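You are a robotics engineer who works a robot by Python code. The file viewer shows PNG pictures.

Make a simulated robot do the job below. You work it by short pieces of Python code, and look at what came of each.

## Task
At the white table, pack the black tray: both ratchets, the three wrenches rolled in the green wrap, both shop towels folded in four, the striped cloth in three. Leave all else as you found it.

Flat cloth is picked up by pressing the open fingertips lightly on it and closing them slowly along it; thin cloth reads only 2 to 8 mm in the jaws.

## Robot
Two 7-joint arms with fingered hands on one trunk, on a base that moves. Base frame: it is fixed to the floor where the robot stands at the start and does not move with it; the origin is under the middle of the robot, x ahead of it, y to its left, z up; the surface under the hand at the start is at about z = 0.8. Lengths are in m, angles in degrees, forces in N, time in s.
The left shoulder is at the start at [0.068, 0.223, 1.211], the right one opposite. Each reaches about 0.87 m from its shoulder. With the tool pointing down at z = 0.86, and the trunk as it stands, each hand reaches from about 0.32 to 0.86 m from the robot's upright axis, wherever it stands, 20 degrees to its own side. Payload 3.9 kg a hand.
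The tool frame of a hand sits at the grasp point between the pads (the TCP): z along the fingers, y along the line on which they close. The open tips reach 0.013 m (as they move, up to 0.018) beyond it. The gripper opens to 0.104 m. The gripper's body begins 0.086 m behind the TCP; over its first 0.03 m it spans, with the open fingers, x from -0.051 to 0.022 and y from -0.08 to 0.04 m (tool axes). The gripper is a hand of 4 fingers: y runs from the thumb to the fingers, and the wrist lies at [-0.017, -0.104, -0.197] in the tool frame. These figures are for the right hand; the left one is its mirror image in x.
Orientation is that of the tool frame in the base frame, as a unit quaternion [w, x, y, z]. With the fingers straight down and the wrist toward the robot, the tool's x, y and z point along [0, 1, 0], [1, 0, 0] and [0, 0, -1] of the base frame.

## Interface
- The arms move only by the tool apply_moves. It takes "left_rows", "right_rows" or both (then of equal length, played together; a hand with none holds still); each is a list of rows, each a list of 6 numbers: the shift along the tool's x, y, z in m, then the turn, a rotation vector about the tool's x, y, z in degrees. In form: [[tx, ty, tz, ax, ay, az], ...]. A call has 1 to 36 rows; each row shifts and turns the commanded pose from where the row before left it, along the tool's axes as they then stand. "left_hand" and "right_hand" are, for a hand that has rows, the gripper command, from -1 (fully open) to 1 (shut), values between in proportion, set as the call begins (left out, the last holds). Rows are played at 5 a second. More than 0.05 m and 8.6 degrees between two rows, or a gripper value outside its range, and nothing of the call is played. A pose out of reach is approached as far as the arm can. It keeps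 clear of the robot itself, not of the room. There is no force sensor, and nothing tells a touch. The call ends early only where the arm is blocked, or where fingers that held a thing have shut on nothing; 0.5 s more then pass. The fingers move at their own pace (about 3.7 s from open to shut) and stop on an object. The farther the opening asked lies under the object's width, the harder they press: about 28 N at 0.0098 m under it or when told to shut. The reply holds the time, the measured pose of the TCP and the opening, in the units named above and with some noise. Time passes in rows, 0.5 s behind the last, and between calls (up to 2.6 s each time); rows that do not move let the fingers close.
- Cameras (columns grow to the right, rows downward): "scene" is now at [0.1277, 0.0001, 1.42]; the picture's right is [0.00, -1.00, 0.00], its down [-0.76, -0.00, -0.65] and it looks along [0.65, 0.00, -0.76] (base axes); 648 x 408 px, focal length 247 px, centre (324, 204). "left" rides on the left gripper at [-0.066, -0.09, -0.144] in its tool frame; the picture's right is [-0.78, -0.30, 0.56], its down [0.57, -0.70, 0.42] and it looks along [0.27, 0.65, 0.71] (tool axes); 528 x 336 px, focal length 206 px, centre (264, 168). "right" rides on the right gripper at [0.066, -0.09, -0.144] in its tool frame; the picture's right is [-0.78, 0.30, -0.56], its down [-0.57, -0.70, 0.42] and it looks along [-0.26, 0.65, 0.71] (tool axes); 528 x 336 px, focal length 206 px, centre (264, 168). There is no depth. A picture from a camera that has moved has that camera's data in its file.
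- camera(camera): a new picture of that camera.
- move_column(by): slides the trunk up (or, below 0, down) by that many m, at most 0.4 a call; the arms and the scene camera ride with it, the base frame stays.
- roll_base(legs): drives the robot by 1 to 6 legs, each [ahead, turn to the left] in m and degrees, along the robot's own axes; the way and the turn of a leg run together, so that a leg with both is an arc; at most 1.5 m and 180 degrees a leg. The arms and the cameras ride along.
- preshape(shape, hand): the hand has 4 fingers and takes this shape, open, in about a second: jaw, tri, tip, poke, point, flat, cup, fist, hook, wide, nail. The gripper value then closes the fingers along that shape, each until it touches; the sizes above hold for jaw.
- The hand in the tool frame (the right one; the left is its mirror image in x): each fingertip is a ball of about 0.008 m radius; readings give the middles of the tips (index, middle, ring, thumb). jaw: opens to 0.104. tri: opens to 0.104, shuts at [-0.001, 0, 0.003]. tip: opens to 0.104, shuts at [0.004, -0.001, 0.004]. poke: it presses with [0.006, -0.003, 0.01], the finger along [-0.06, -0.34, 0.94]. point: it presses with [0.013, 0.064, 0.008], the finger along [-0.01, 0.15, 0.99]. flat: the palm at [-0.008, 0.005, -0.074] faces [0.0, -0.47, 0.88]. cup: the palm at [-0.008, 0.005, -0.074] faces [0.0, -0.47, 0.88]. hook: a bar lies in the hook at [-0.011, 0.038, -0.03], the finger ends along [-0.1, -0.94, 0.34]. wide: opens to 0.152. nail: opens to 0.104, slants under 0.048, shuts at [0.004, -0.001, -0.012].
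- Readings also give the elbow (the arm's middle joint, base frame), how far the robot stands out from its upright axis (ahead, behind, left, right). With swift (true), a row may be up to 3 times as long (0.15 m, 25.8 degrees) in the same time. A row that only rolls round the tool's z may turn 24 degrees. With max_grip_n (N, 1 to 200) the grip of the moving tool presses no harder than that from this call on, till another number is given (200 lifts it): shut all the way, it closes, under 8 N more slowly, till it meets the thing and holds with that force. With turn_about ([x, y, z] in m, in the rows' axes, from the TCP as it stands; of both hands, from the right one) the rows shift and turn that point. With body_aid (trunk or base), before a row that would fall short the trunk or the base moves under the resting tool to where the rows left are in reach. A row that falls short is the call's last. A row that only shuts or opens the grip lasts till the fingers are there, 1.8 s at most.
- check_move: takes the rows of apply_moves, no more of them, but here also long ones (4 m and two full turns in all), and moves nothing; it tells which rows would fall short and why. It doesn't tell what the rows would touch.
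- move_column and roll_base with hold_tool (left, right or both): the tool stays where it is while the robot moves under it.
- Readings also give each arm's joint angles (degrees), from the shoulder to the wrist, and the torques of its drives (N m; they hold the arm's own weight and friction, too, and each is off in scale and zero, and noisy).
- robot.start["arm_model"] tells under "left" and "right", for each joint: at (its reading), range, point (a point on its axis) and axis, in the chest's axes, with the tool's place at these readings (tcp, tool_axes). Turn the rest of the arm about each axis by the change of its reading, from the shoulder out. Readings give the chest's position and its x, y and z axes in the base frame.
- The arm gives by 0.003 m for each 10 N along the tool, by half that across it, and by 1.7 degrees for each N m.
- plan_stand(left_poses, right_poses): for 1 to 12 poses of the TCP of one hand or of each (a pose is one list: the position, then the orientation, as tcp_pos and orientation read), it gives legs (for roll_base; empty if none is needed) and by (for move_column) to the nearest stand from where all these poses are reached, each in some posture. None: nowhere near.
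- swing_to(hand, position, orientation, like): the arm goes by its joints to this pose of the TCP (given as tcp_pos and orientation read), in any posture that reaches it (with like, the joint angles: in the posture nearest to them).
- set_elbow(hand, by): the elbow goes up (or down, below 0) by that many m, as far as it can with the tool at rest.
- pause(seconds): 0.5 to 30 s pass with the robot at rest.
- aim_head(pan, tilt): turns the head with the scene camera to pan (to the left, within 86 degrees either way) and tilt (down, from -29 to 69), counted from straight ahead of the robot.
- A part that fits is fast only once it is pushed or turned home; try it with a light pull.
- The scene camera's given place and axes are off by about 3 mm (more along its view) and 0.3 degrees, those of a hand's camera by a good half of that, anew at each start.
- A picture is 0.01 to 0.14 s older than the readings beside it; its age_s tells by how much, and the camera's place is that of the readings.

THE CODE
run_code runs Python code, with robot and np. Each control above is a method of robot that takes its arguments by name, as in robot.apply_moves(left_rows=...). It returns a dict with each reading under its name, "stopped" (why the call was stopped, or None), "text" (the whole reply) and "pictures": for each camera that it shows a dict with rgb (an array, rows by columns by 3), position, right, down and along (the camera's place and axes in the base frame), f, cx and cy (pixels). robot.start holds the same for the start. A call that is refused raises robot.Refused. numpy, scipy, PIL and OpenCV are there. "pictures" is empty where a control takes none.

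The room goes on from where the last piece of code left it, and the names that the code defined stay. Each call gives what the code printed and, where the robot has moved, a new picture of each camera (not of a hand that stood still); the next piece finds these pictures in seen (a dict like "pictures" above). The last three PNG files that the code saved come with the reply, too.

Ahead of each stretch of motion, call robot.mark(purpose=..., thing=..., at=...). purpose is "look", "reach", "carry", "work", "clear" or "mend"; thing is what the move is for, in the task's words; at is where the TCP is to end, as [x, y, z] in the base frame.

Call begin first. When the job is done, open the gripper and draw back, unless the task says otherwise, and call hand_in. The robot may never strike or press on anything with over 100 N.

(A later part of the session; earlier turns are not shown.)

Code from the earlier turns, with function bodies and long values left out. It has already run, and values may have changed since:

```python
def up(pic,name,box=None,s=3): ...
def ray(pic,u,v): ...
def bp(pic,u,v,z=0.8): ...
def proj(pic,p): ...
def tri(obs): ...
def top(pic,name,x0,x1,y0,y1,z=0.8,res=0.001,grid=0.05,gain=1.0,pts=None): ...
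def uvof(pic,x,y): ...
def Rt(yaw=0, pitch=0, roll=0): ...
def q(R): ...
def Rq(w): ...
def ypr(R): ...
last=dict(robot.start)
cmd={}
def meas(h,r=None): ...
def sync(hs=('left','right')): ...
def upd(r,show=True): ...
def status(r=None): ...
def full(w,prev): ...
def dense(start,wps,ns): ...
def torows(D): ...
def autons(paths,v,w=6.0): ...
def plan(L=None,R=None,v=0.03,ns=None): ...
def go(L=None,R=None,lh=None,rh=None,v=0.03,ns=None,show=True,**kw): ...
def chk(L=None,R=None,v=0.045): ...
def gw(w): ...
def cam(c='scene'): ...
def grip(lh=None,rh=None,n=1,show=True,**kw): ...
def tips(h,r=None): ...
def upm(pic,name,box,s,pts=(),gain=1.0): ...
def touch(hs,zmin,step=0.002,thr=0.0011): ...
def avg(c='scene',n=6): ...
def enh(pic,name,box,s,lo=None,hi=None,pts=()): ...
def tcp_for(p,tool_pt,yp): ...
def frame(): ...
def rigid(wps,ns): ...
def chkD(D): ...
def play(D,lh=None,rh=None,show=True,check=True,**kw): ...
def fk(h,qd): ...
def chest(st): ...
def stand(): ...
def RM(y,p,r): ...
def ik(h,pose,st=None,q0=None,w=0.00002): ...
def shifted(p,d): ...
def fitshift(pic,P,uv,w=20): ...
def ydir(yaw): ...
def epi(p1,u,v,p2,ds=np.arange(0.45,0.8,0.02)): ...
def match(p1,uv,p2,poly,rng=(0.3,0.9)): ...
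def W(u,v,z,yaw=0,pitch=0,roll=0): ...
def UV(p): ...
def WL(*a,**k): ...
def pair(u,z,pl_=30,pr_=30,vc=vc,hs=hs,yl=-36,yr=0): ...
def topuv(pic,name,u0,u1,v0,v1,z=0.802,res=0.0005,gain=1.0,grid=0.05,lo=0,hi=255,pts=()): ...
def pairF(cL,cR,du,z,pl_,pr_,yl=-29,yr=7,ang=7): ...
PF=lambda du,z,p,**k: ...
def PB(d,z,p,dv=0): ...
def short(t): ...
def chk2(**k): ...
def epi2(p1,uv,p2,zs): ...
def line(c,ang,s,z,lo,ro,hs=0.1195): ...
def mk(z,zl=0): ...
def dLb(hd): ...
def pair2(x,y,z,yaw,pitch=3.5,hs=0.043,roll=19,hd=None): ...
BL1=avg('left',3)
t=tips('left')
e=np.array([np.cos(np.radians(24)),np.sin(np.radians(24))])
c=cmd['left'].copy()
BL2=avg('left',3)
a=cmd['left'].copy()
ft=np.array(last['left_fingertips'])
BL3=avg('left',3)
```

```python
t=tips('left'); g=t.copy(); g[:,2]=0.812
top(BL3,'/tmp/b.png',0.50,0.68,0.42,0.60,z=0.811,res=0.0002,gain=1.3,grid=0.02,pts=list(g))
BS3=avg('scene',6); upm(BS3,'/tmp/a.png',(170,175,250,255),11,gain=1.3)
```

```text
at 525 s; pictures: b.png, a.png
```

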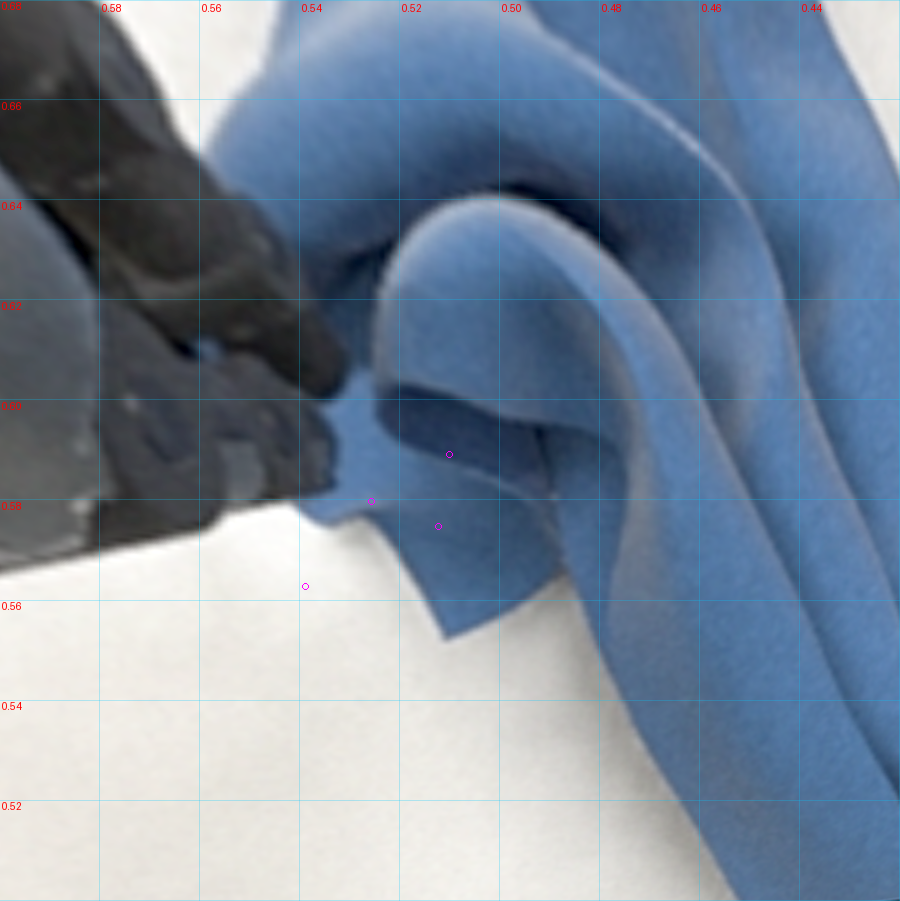

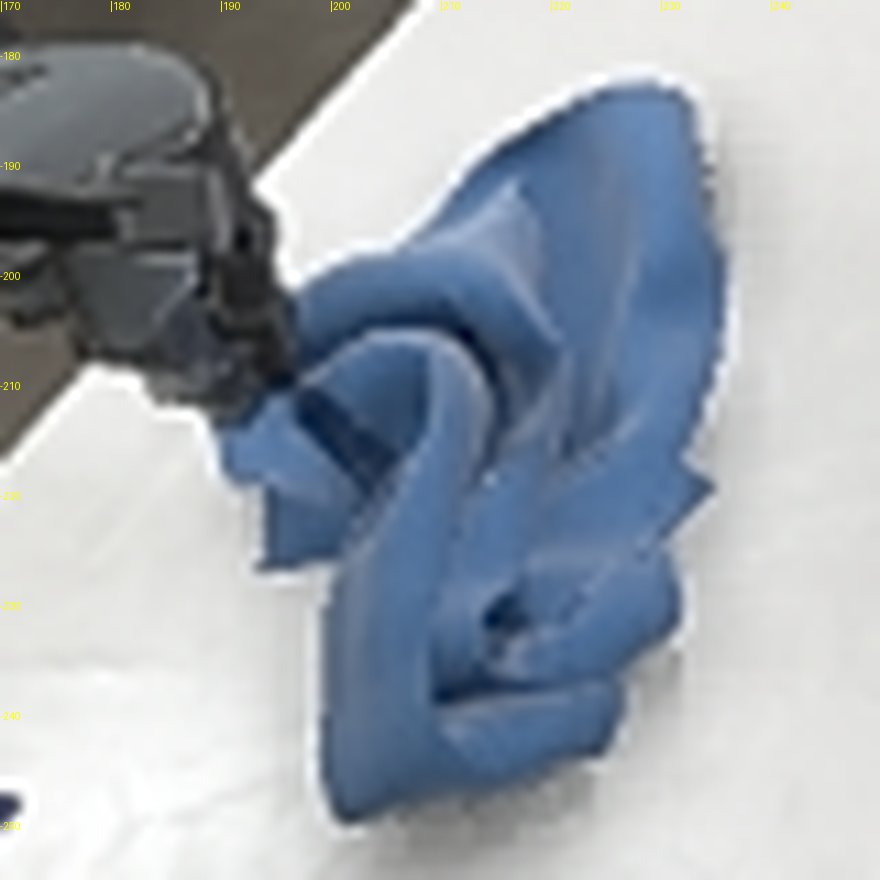

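```python
A=bp(BL3,297.5,251,0.8115); print('tip',A)
d,res=fitshift(BS3,[A,bp(BL3,412,168,0.8115)],[(193.2,226.6),(234.7,219.2)],w=20); print(d,res)
S_=shifted(BS3,d)
for n,a,b in [('curl left',(285,206),(196.5,210.7)),('ridge left',(283.5,225.5),(194,218.6)),('left bump',(276,229),(191.3,218.5)),('curl top',(305,168.5),(206,204.8))]:
    print(n,tri([(BL3,*a),(S_,*b)]))
print(BL3['position'])
# with first view
upm(BL3,'/tmp/a.png',(255,160,345,265),10,gain=1.4)
```

```text
tip [0.5525 0.5105 0.8115]
[0.0088 0.0069 0.0168] [-0.   0.2 -0.  -0.2  0.2  0.1  0.3]
curl left (array([0.5808, 0.4964, 0.861 ]), [array([ 0.3, -0.5]), array([-0.2,  0.1])])
ridge left (array([0.5766, 0.5216, 0.8185]), [array([ 0.3, -0.3]), array([-0.1,  0.1])])
left bump (array([0.5737, 0.5292, 0.82  ]), [array([ 0.6, -0.5]), array([-0.3,  0.1])])
curl top (array([0.6024, 0.4721, 0.8729]), [array([0.2, 1. ]), array([ 0.1, -0.2])])
[0.5249 0.4174 1.005 ]
at 525 s; pictures: a.png
```

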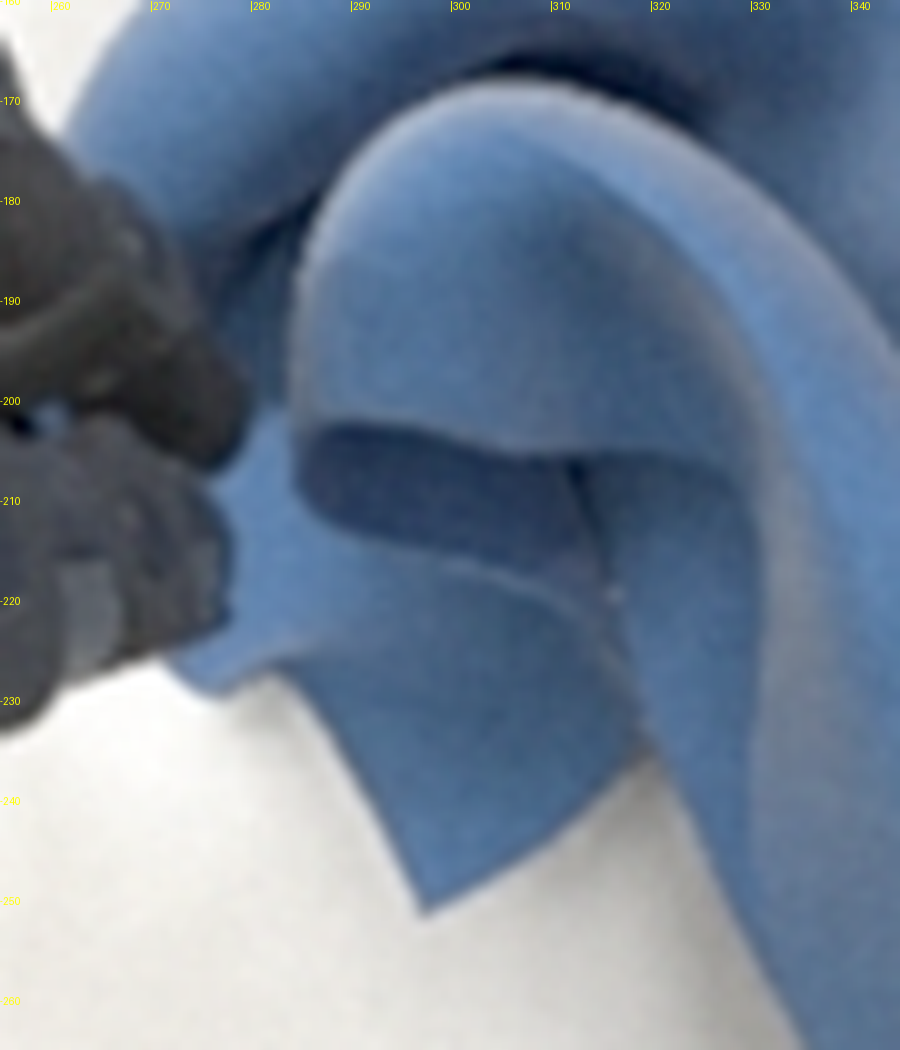

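```python
robot.mark(purpose='mend',thing='pinch the corner of the blue shop towel again',at=[0.582,0.516,0.822])
r=go(L=[[0.581,0.514,0.858,19,3.5,0],[0.5815,0.515,0.828,19,3.5,0]],ns=[6,4],lh=gw(0.036),show=False)
touch(['left'],0.812,thr=0.0016)
status()
BL1=avg('left',3); t=tips('left'); print(np.round(t,4))
upm(BL1,'/tmp/a.png',(180,100,380,290),5,gain=1.3)
```

```text
left cmd z 0.8260 err 0.2 mm
left cmd z 0.8240 err 0.9 mm
left cmd z 0.8220 err 2.3 mm
left pos [0.581  0.516  0.8243] ypr [19.1  3.3  0.1] err mm [-0.5  1.   2.3] w 0.0353 tri q [34, 78, -65, 96, 36, -29, 62]
right pos [ 0.7632 -0.024   0.9893] ypr [33.2  3.  15.1] err mm [-0.2  0.2  0. ] w 0.0244 tri q [67, 74, -73, 108, 74, -37, 43]
t 529.4 base [0.1045, -0.0388, 15.7] chest z 1.2089
[[0.6074 0.5151 0.8221]
 [0.6026 0.5351 0.8219]
 [0.5614 0.5401 0.8779]
 [0.5562 0.5077 0.8205]]
at 529 s; pictures: scene, left, a.png
```

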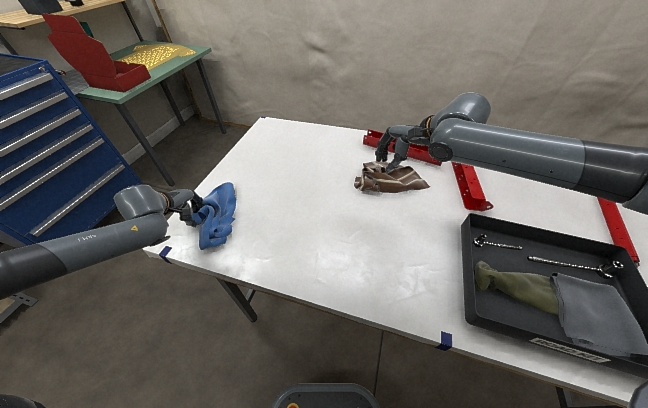

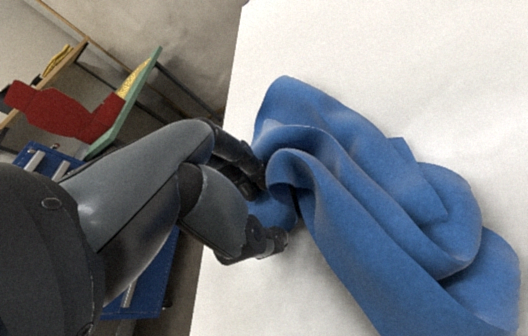

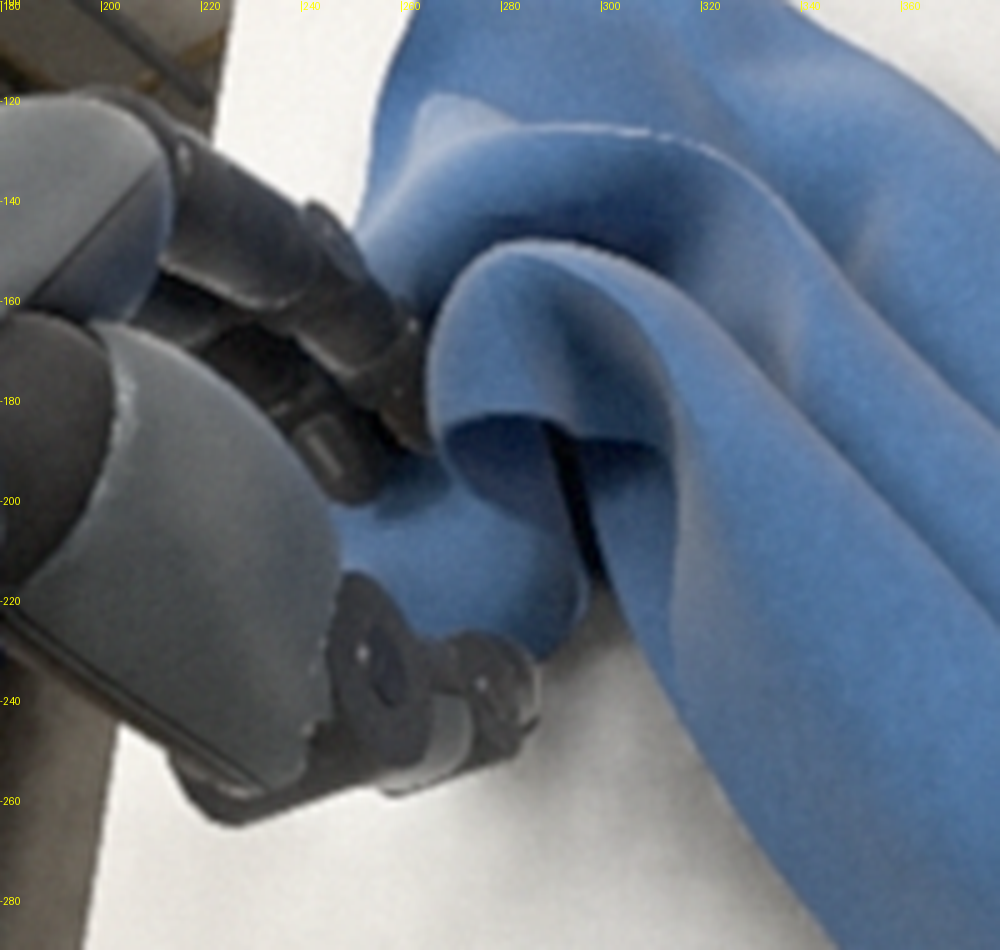

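```python
c=cmd['left'].copy(); a=c.copy(); a[2]+=0.0015
r=go(L=[list(c),list(a)],ns=[6,5],lh=1.0,show=False)
ft=np.array(last['left_fingertips']); print(ft, ft[0,1]-ft[3,1])
BL2=avg('left',2); upm(BL2,'/tmp/b.png',(180,100,380,290),4,gain=1.3)
robot.mark(purpose='carry',thing='blue shop towel, lift by its corner',at=[0.575,0.51,0.865])
a=cmd['left'].copy(); a[2]=0.865; a[1]-=0.005; a[0]-=0.006
r=go(L=[list(a)],ns=[5])
ft=np.array(last['left_fingertips']); print(ft, ft[0,1]-ft[3,1])
BL3=avg('left',3); upm(BL3,'/tmp/a.png',(180,100,380,290),5,gain=1.3)
```

```text
[[-0.0073  0.0015  0.0041]
 [ 0.0107 -0.0029  0.0031]
 [ 0.03   -0.0041 -0.0656]
 [ 0.0012 -0.0036  0.0031]] 0.0051
left pos [0.5756 0.5111 0.8648] ypr [19.1  3.5  0.1] err mm [ 0.1  1.1 -0.2] w 0.0 tri q [37, 84, -66, 103, 40, -32, 63]
right pos [ 0.7635 -0.0238  0.9892] ypr [33.2  3.  15.1] err mm [ 0.1  0.4 -0.1] w 0.0244 tri q [67, 74, -73, 108, 74, -37, 43]
t 535.2 base [0.1045, -0.0388, 15.7] chest z 1.2094
[[-0.0069  0.0051  0.0034]
 [ 0.0103  0.0027  0.0026]
 [ 0.0299 -0.006  -0.0611]
 [ 0.0001 -0.0041  0.0034]] 0.0092
at 536 s; pictures: scene, left, b.png, a.png
```

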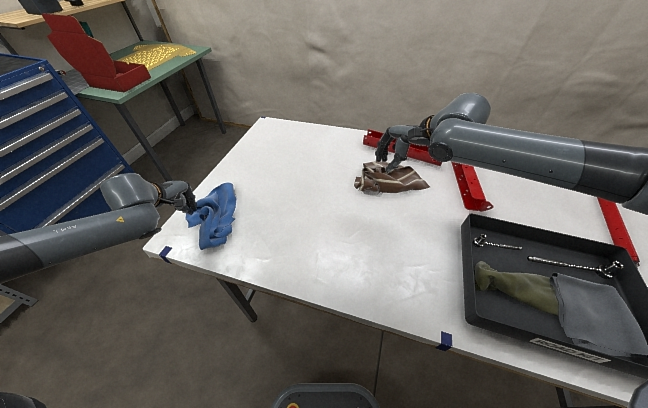

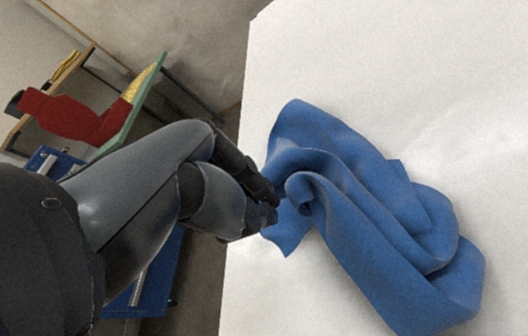

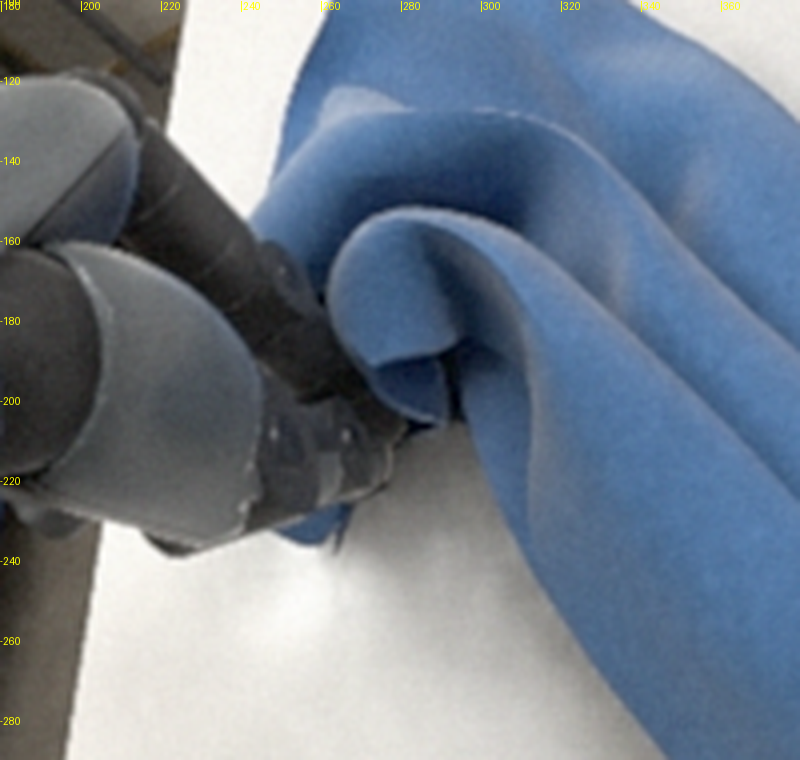

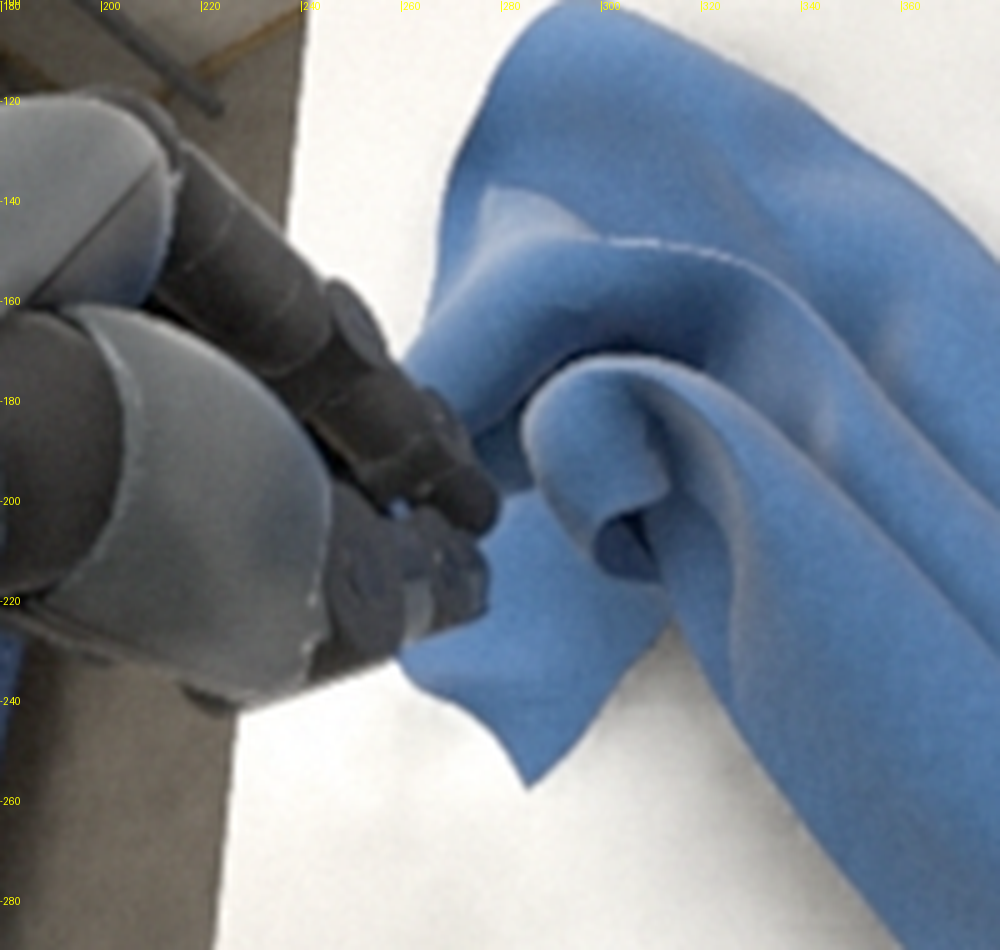

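```python
t=tips('left'); g=t.copy(); g[:,2]=0.812
top(BL3,'/tmp/b.png',0.50,0.68,0.42,0.60,z=0.8135,res=0.0002,gain=1.3,grid=0.02,pts=list(g))
upm(BL3,'/tmp/c.png',(235,160,325,265),9,gain=1.6,pts=list(t))
BS3=avg('scene',6); upm(BS3,'/tmp/a.png',(170,175,250,255),11,gain=1.3)
print(bp(BL2,264,237,0.8135))
```

```text
[0.5619 0.526  0.8135]
at 536 s; pictures: b.png, c.png, a.png
```

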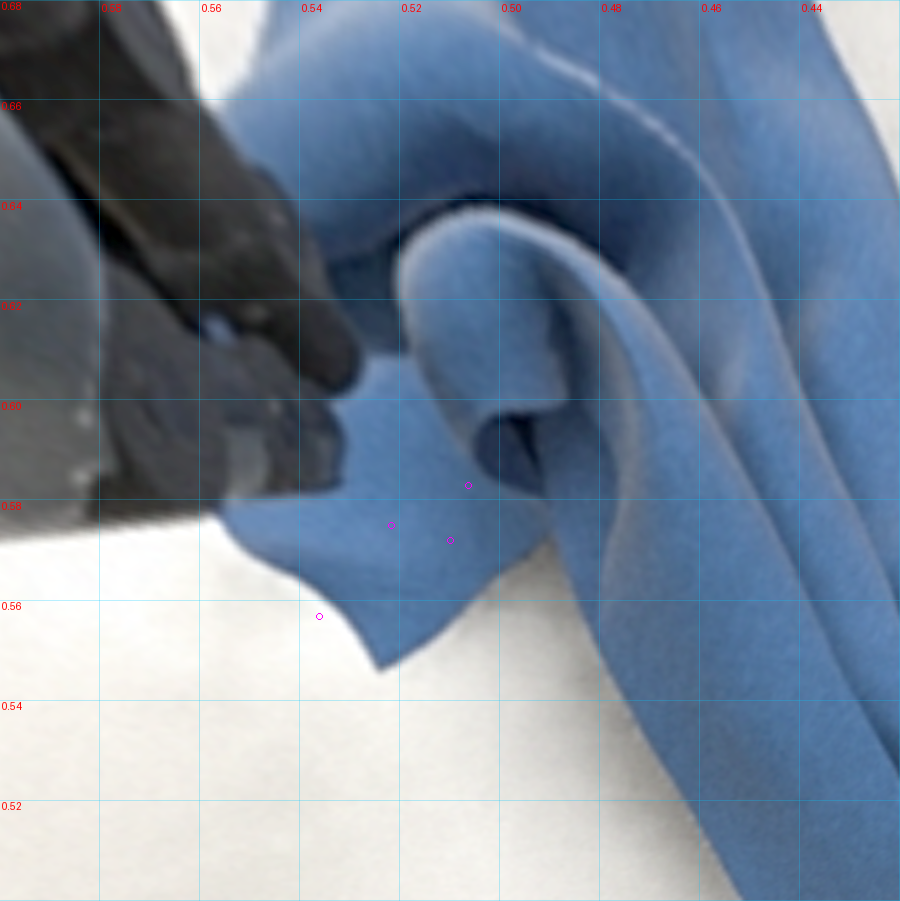

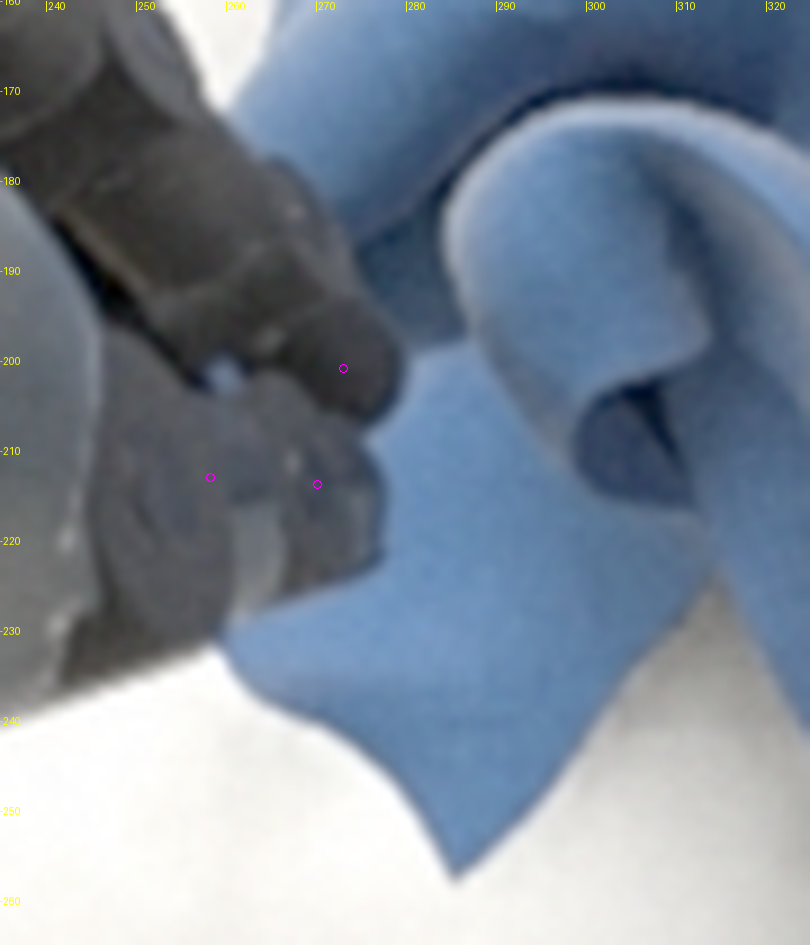

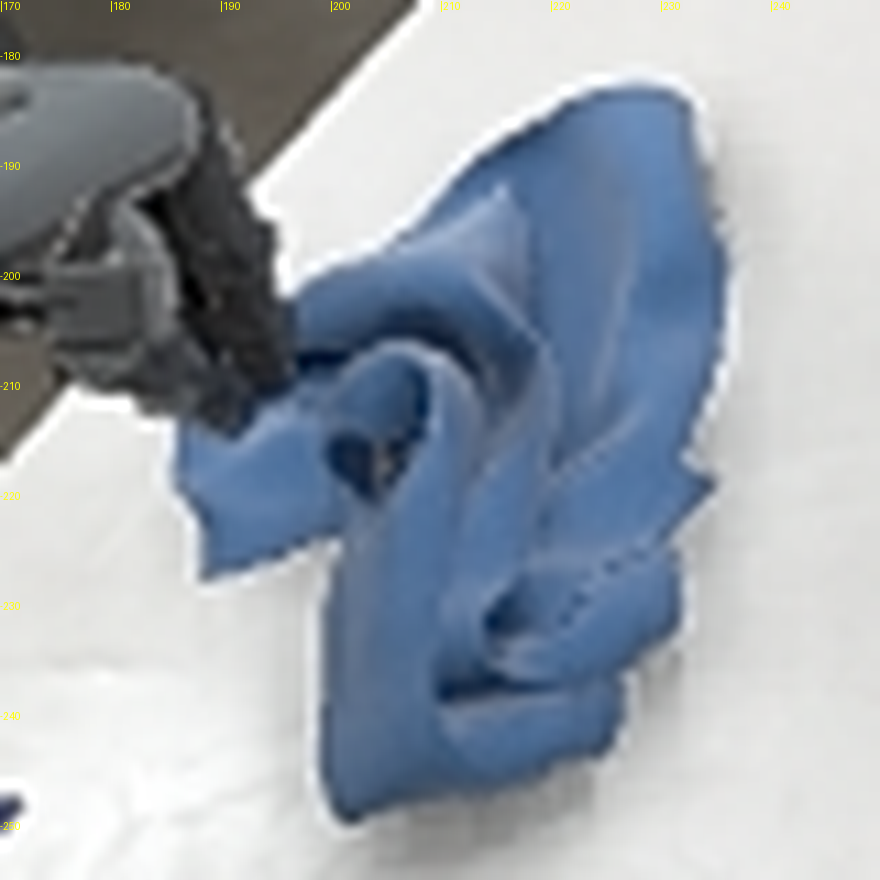

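```python
robot.mark(purpose='mend',thing='pinch the corner of the blue shop towel again',at=[0.589,0.527,0.822])
r=go(L=[[0.588,0.5255,0.858,6,2.5,0],[0.589,0.526,0.828,6,2.5,0]],ns=[6,4],lh=gw(0.037),show=False)
touch(['left'],0.812,thr=0.0016)
status()
BL1=avg('left',3); t=tips('left'); print(np.round(t,4))
upm(BL1,'/tmp/a.png',(180,100,380,290),5,gain=1.3)
```

```text
left cmd z 0.8260 err 0.7 mm
left cmd z 0.8240 err 0.7 mm
left cmd z 0.8220 err 2.5 mm
left pos [0.5897 0.5271 0.8245] ypr [6.2 2.4 0.1] err mm [0.7 1.1 2.5] w 0.0378 tri q [43, 79, -73, 91, 61, -21, 32]
right pos [ 0.763  -0.0244  0.9895] ypr [33.2  3.  15.1] err mm [-0.4 -0.2  0.2] w 0.0244 tri q [67, 74, -73, 108, 74, -37, 43]
t 540.1 base [0.1045, -0.0388, 15.7] chest z 1.2096
[[0.6163 0.52   0.8212]
 [0.6144 0.5414 0.8212]
 [0.5774 0.5558 0.8778]
 [0.5626 0.5243 0.8207]]
at 540 s; pictures: scene, left, a.png
```

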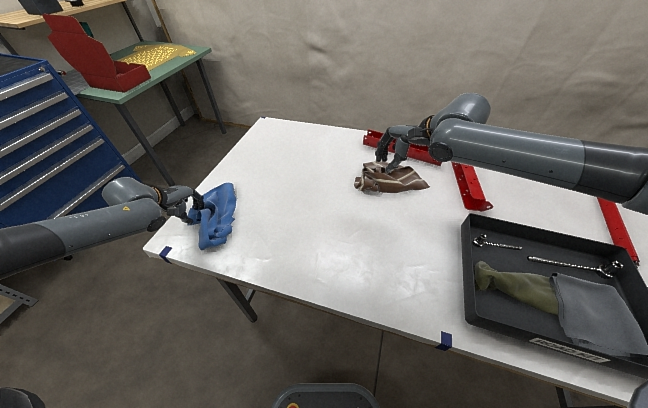

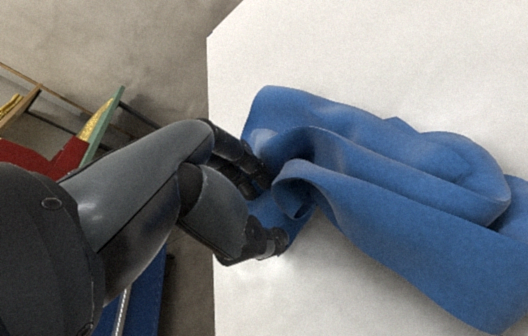

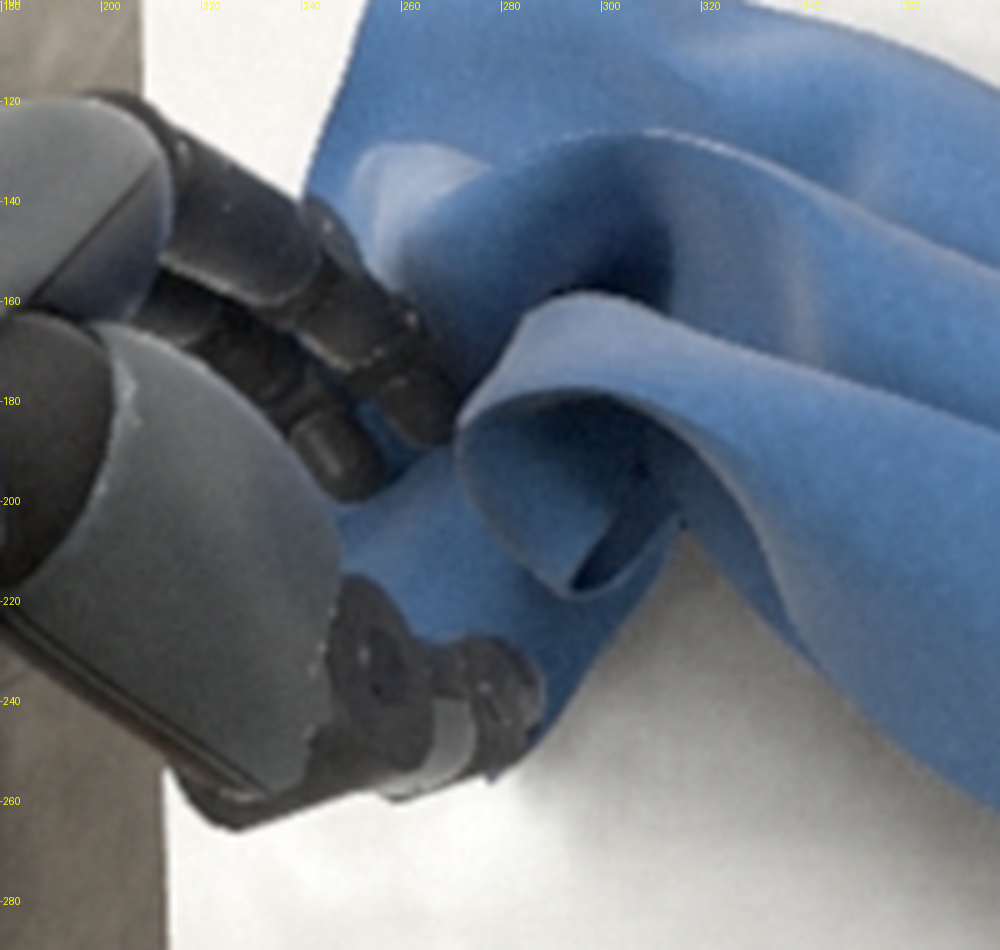

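```python
c=cmd['left'].copy()
r=go(L=[list(c)],ns=[3],lh=gw(0.018),show=False)
ft=np.array(last['left_fingertips']); print(ft, ft[0,1]-ft[3,1], meas('left'))
BL2=avg('left',2); upm(BL2,'/tmp/b.png',(200,140,340,280),6,gain=1.4)
```

```text
[[-0.0077  0.0088  0.0029]
 [ 0.0104  0.0094  0.002 ]
 [ 0.0303 -0.0076 -0.0615]
 [-0.0002 -0.0119  0.0019]] 0.020700000000000003 [0.5899 0.5276 0.8242 6.1596 2.683  0.0991]
at 542 s; pictures: scene, left, b.png
```

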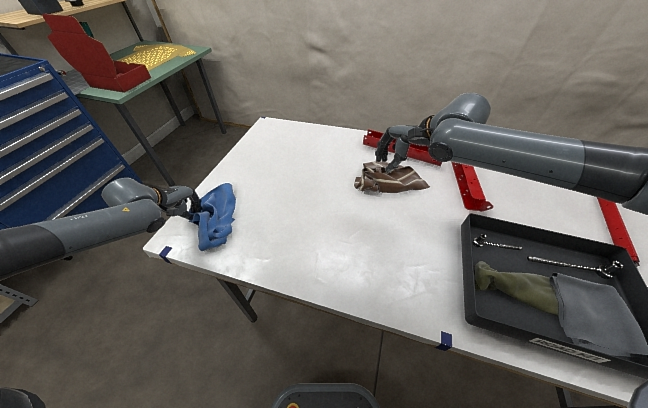

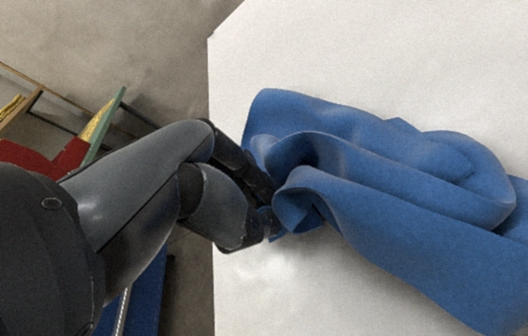

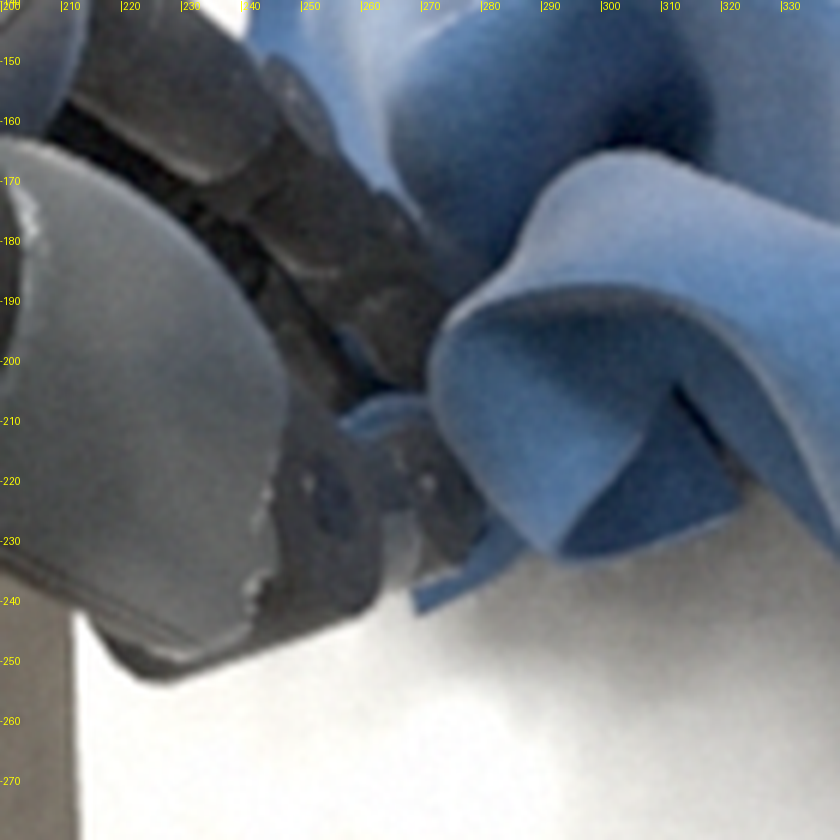

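```python
c=cmd['left'].copy(); a=c.copy(); a[2]+=0.002
r=go(L=[list(c),list(a)],ns=[2,2],lh=1.0,show=False)
ft=np.array(last['left_fingertips']); print(ft, ft[0,1]-ft[3,1])
BL2=avg('left',2); upm(BL2,'/tmp/b.png',(200,140,340,280),6,gain=1.4)
robot.mark(purpose='carry',thing='blue shop towel, lift by its corner',at=[0.587,0.52,0.865])
a=cmd['left'].copy(); a[2]=0.865; a[1]-=0.006
r=go(L=[list(a)],ns=[5])
ft=np.array(last['left_fingertips']); print(ft, ft[0,1]-ft[3,1])
BL3=avg('left',3); upm(BL3,'/tmp/a.png',(180,100,380,290),5,gain=1.3)
```

```text
[[-0.007   0.0072  0.003 ]
 [ 0.0108  0.0061  0.0017]
 [ 0.0305 -0.005  -0.0642]
 [-0.0012 -0.0079  0.0009]] 0.0151
left pos [0.5892 0.5209 0.8649] ypr [6.  2.6 0.2] err mm [ 0.2  0.9 -0.1] w 0.0028 tri q [45, 84, -72, 97, 63, -24, 33]
right pos [ 0.7635 -0.024   0.9891] ypr [33.2  3.  15.1] err mm [ 0.1  0.2 -0.2] w 0.0244 tri q [67, 74, -73, 108, 74, -37, 43]
t 545.3 base [0.1045, -0.0388, 15.7] chest z 1.2095
[[-0.007   0.0072  0.003 ]
 [ 0.0102  0.0054  0.0019]
 [ 0.0298 -0.0054 -0.0644]
 [-0.0012 -0.0079  0.0009]] 0.0151
at 545 s; pictures: scene, left, b.png, a.png
```

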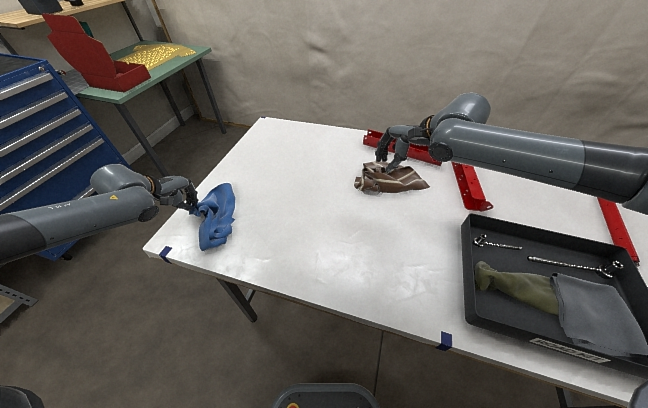

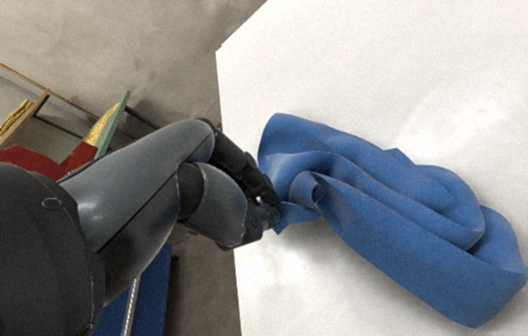

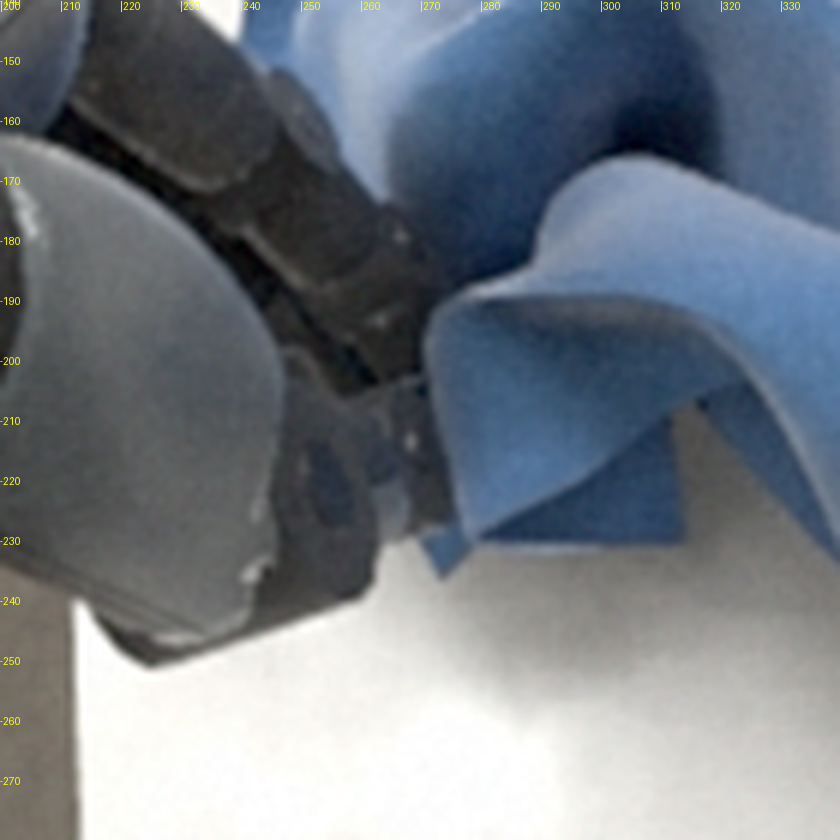

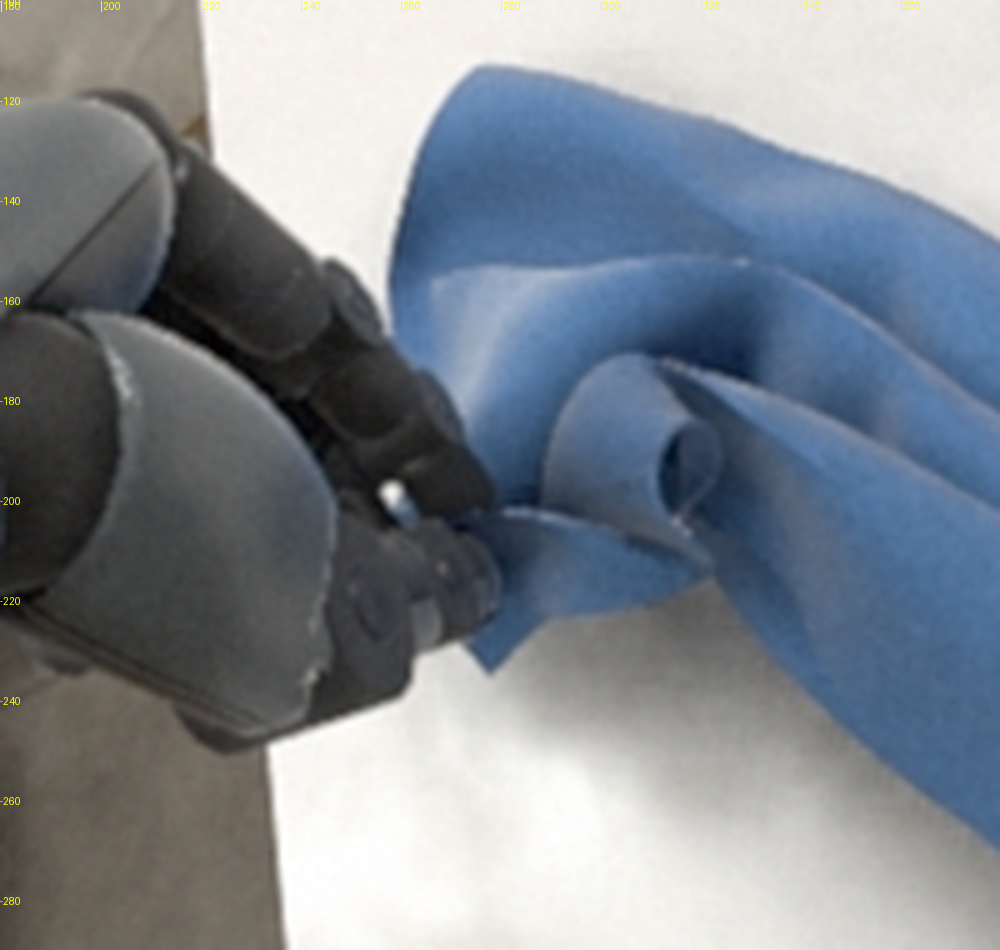

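```python
Lp=[[0.60,0.47,1.00,0,12,0],[0.59,0.32,1.17,-10,30,0],WL(0.51,0.09,1.235,-40,40,0)]
Rp=[W(0.58,-0.19,1.0,8,5,30),W(0.50,-0.20,1.0,0,5,50),W(0.46,-0.17,1.0,-15,5,68)]
print(chk2(L=Lp,R=Rp))
print(ik('left',Lp[-1],q0=last['left_joints'] if 'left_joints' in last else None), ik('right',Rp[-1]))
print([k for k in last])
```

```text
every row is in reach
([34, 9, 2, 140, 38, -92, 3], 0.0, [0.29, 0.27, 0.99]) ([-15, -18, 13, 142, 48, -78, 21], 0.0, [0.17, -0.16, 0.93])
['stopped', 'text', 'time', 'left_tcp_pos', 'left_orientation', 'left_grip_width', 'left_shape', 'left_fingertips', 'left_joint angles', 'left_joint torques', 'left_elbow', 'right_tcp_pos', 'right_orientation', 'right_grip_width', 'right_shape', 'right_fingertips', 'right_joint angles', 'right_joint torques', 'right_elbow', 'trunk travel left (down, up)', 'robot x, y, heading', 'stands out', 'chest position', 'chest axes', 'head pan, tilt', 'pictures', 'arm_model', "right joints allow a turn about the tool's z of", 'stopped in row 5 (right hand)', 'stopped in row 3 (right hand)', "left joints allow a turn about the tool's z of", 'left hand out of reach, approached as far as the arm can', 'stopped in leg 1']
at 545 s; pictures: scene
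```

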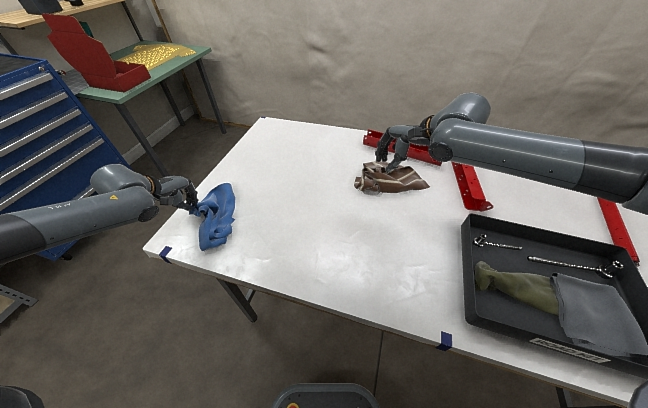

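```python
Lp=[[0.61,0.47,1.00,0,12,0],[0.62,0.33,1.17,-10,30,0],WL(0.55,0.09,1.235,-40,40,0)]
Rp=[W(0.60,-0.18,1.0,10,5,30),W(0.56,-0.18,1.0,4,5,50),W(0.52,-0.15,1.0,-5,5,68)]
print(chk2(L=Lp,R=Rp))
robot.mark(purpose='carry',thing='blue shop towel, hang it by its corner',at=Lp[-1][:3])
r=go(L=Lp,R=Rp,rh=gw(0.045),v=0.03)
print(last['left_elbow'],last['right_elbow'])
HS=avg('scene',4); HR=avg('right',3); HLf=avg('left',2)
upm(HS,'/tmp/a.png',(200,40,400,260),4.5,gain=1.3)
```

```text
every row is in reach
left pos [0.6187 0.2024 1.2395] ypr [-24.2  40.2  -0.1] err mm [ 0.1  0.7 -0.5] w 0.0022 tri q [61, 94, -51, 135, 46, -20, 59]
right pos [ 0.6448 -0.0425  1.0007] ypr [10.9  4.9 68. ] err mm [-0.9 -0.   0.7] w 0.0442 tri q [16, 88, -36, 129, 125, 1, 23]
t 549.4 base [0.1045, -0.0388, 15.7] chest z 1.2094
[0.139, 0.482, 1.277] [0.3641, -0.4928, 1.191]
at 555 s; pictures: scene, right, left, a.png
```

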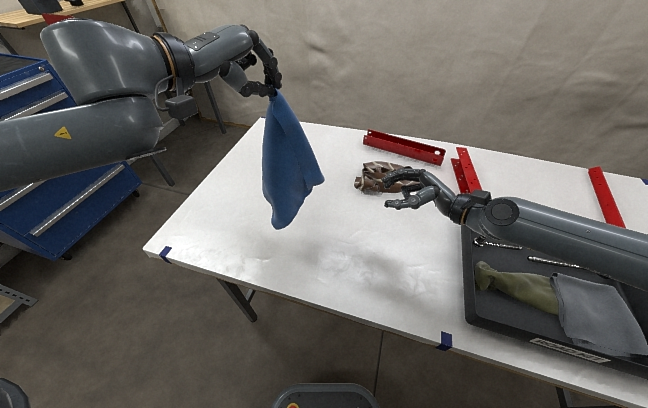

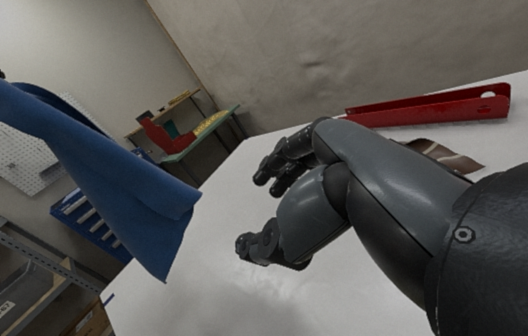

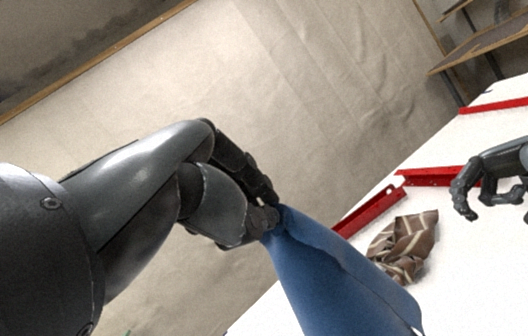

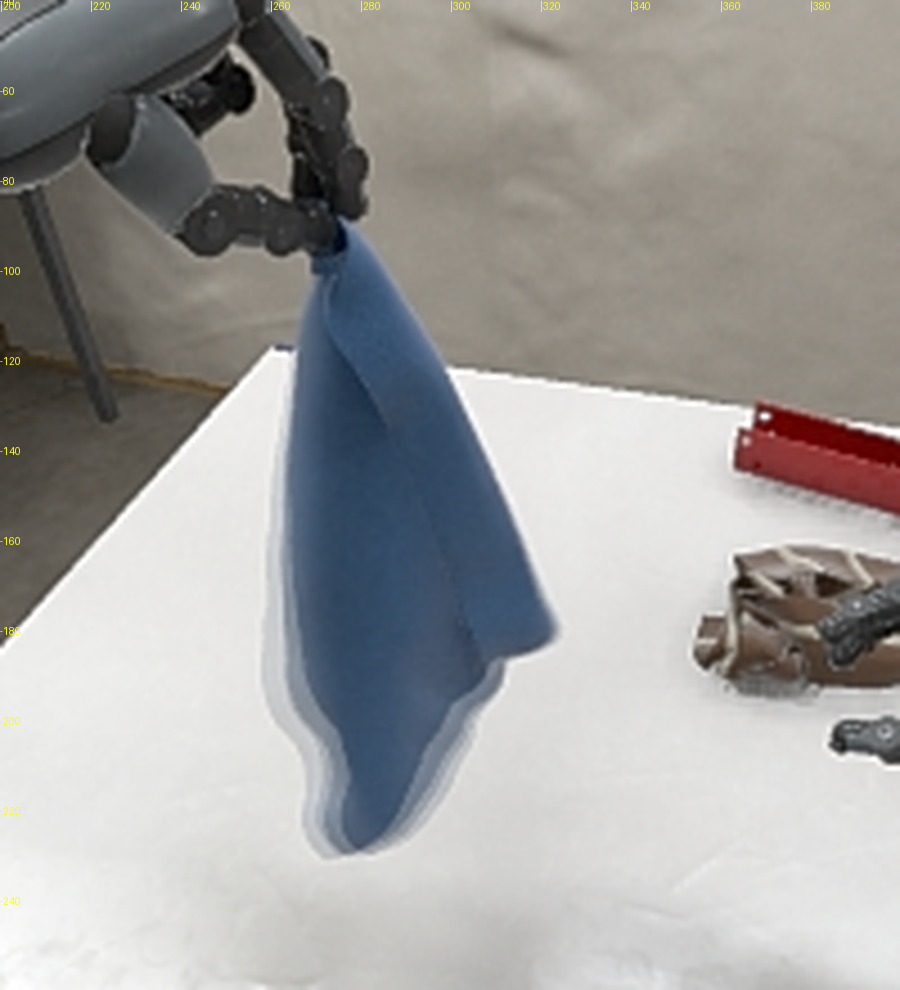

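```python
HS=avg('scene',3); HR=avg('right',3); HLf=avg('left',2)
upm(HS,'/tmp/a.png',(240,70,360,250),6,gain=1.6)
upm(HR,'/tmp/b.png',(0,60,260,310),4,gain=2.0)
upm(HLf,'/tmp/c.png',(240,170,460,336),4.5,gain=1.4)
```

```text
at 555 s; pictures: a.png, b.png, c.png
```

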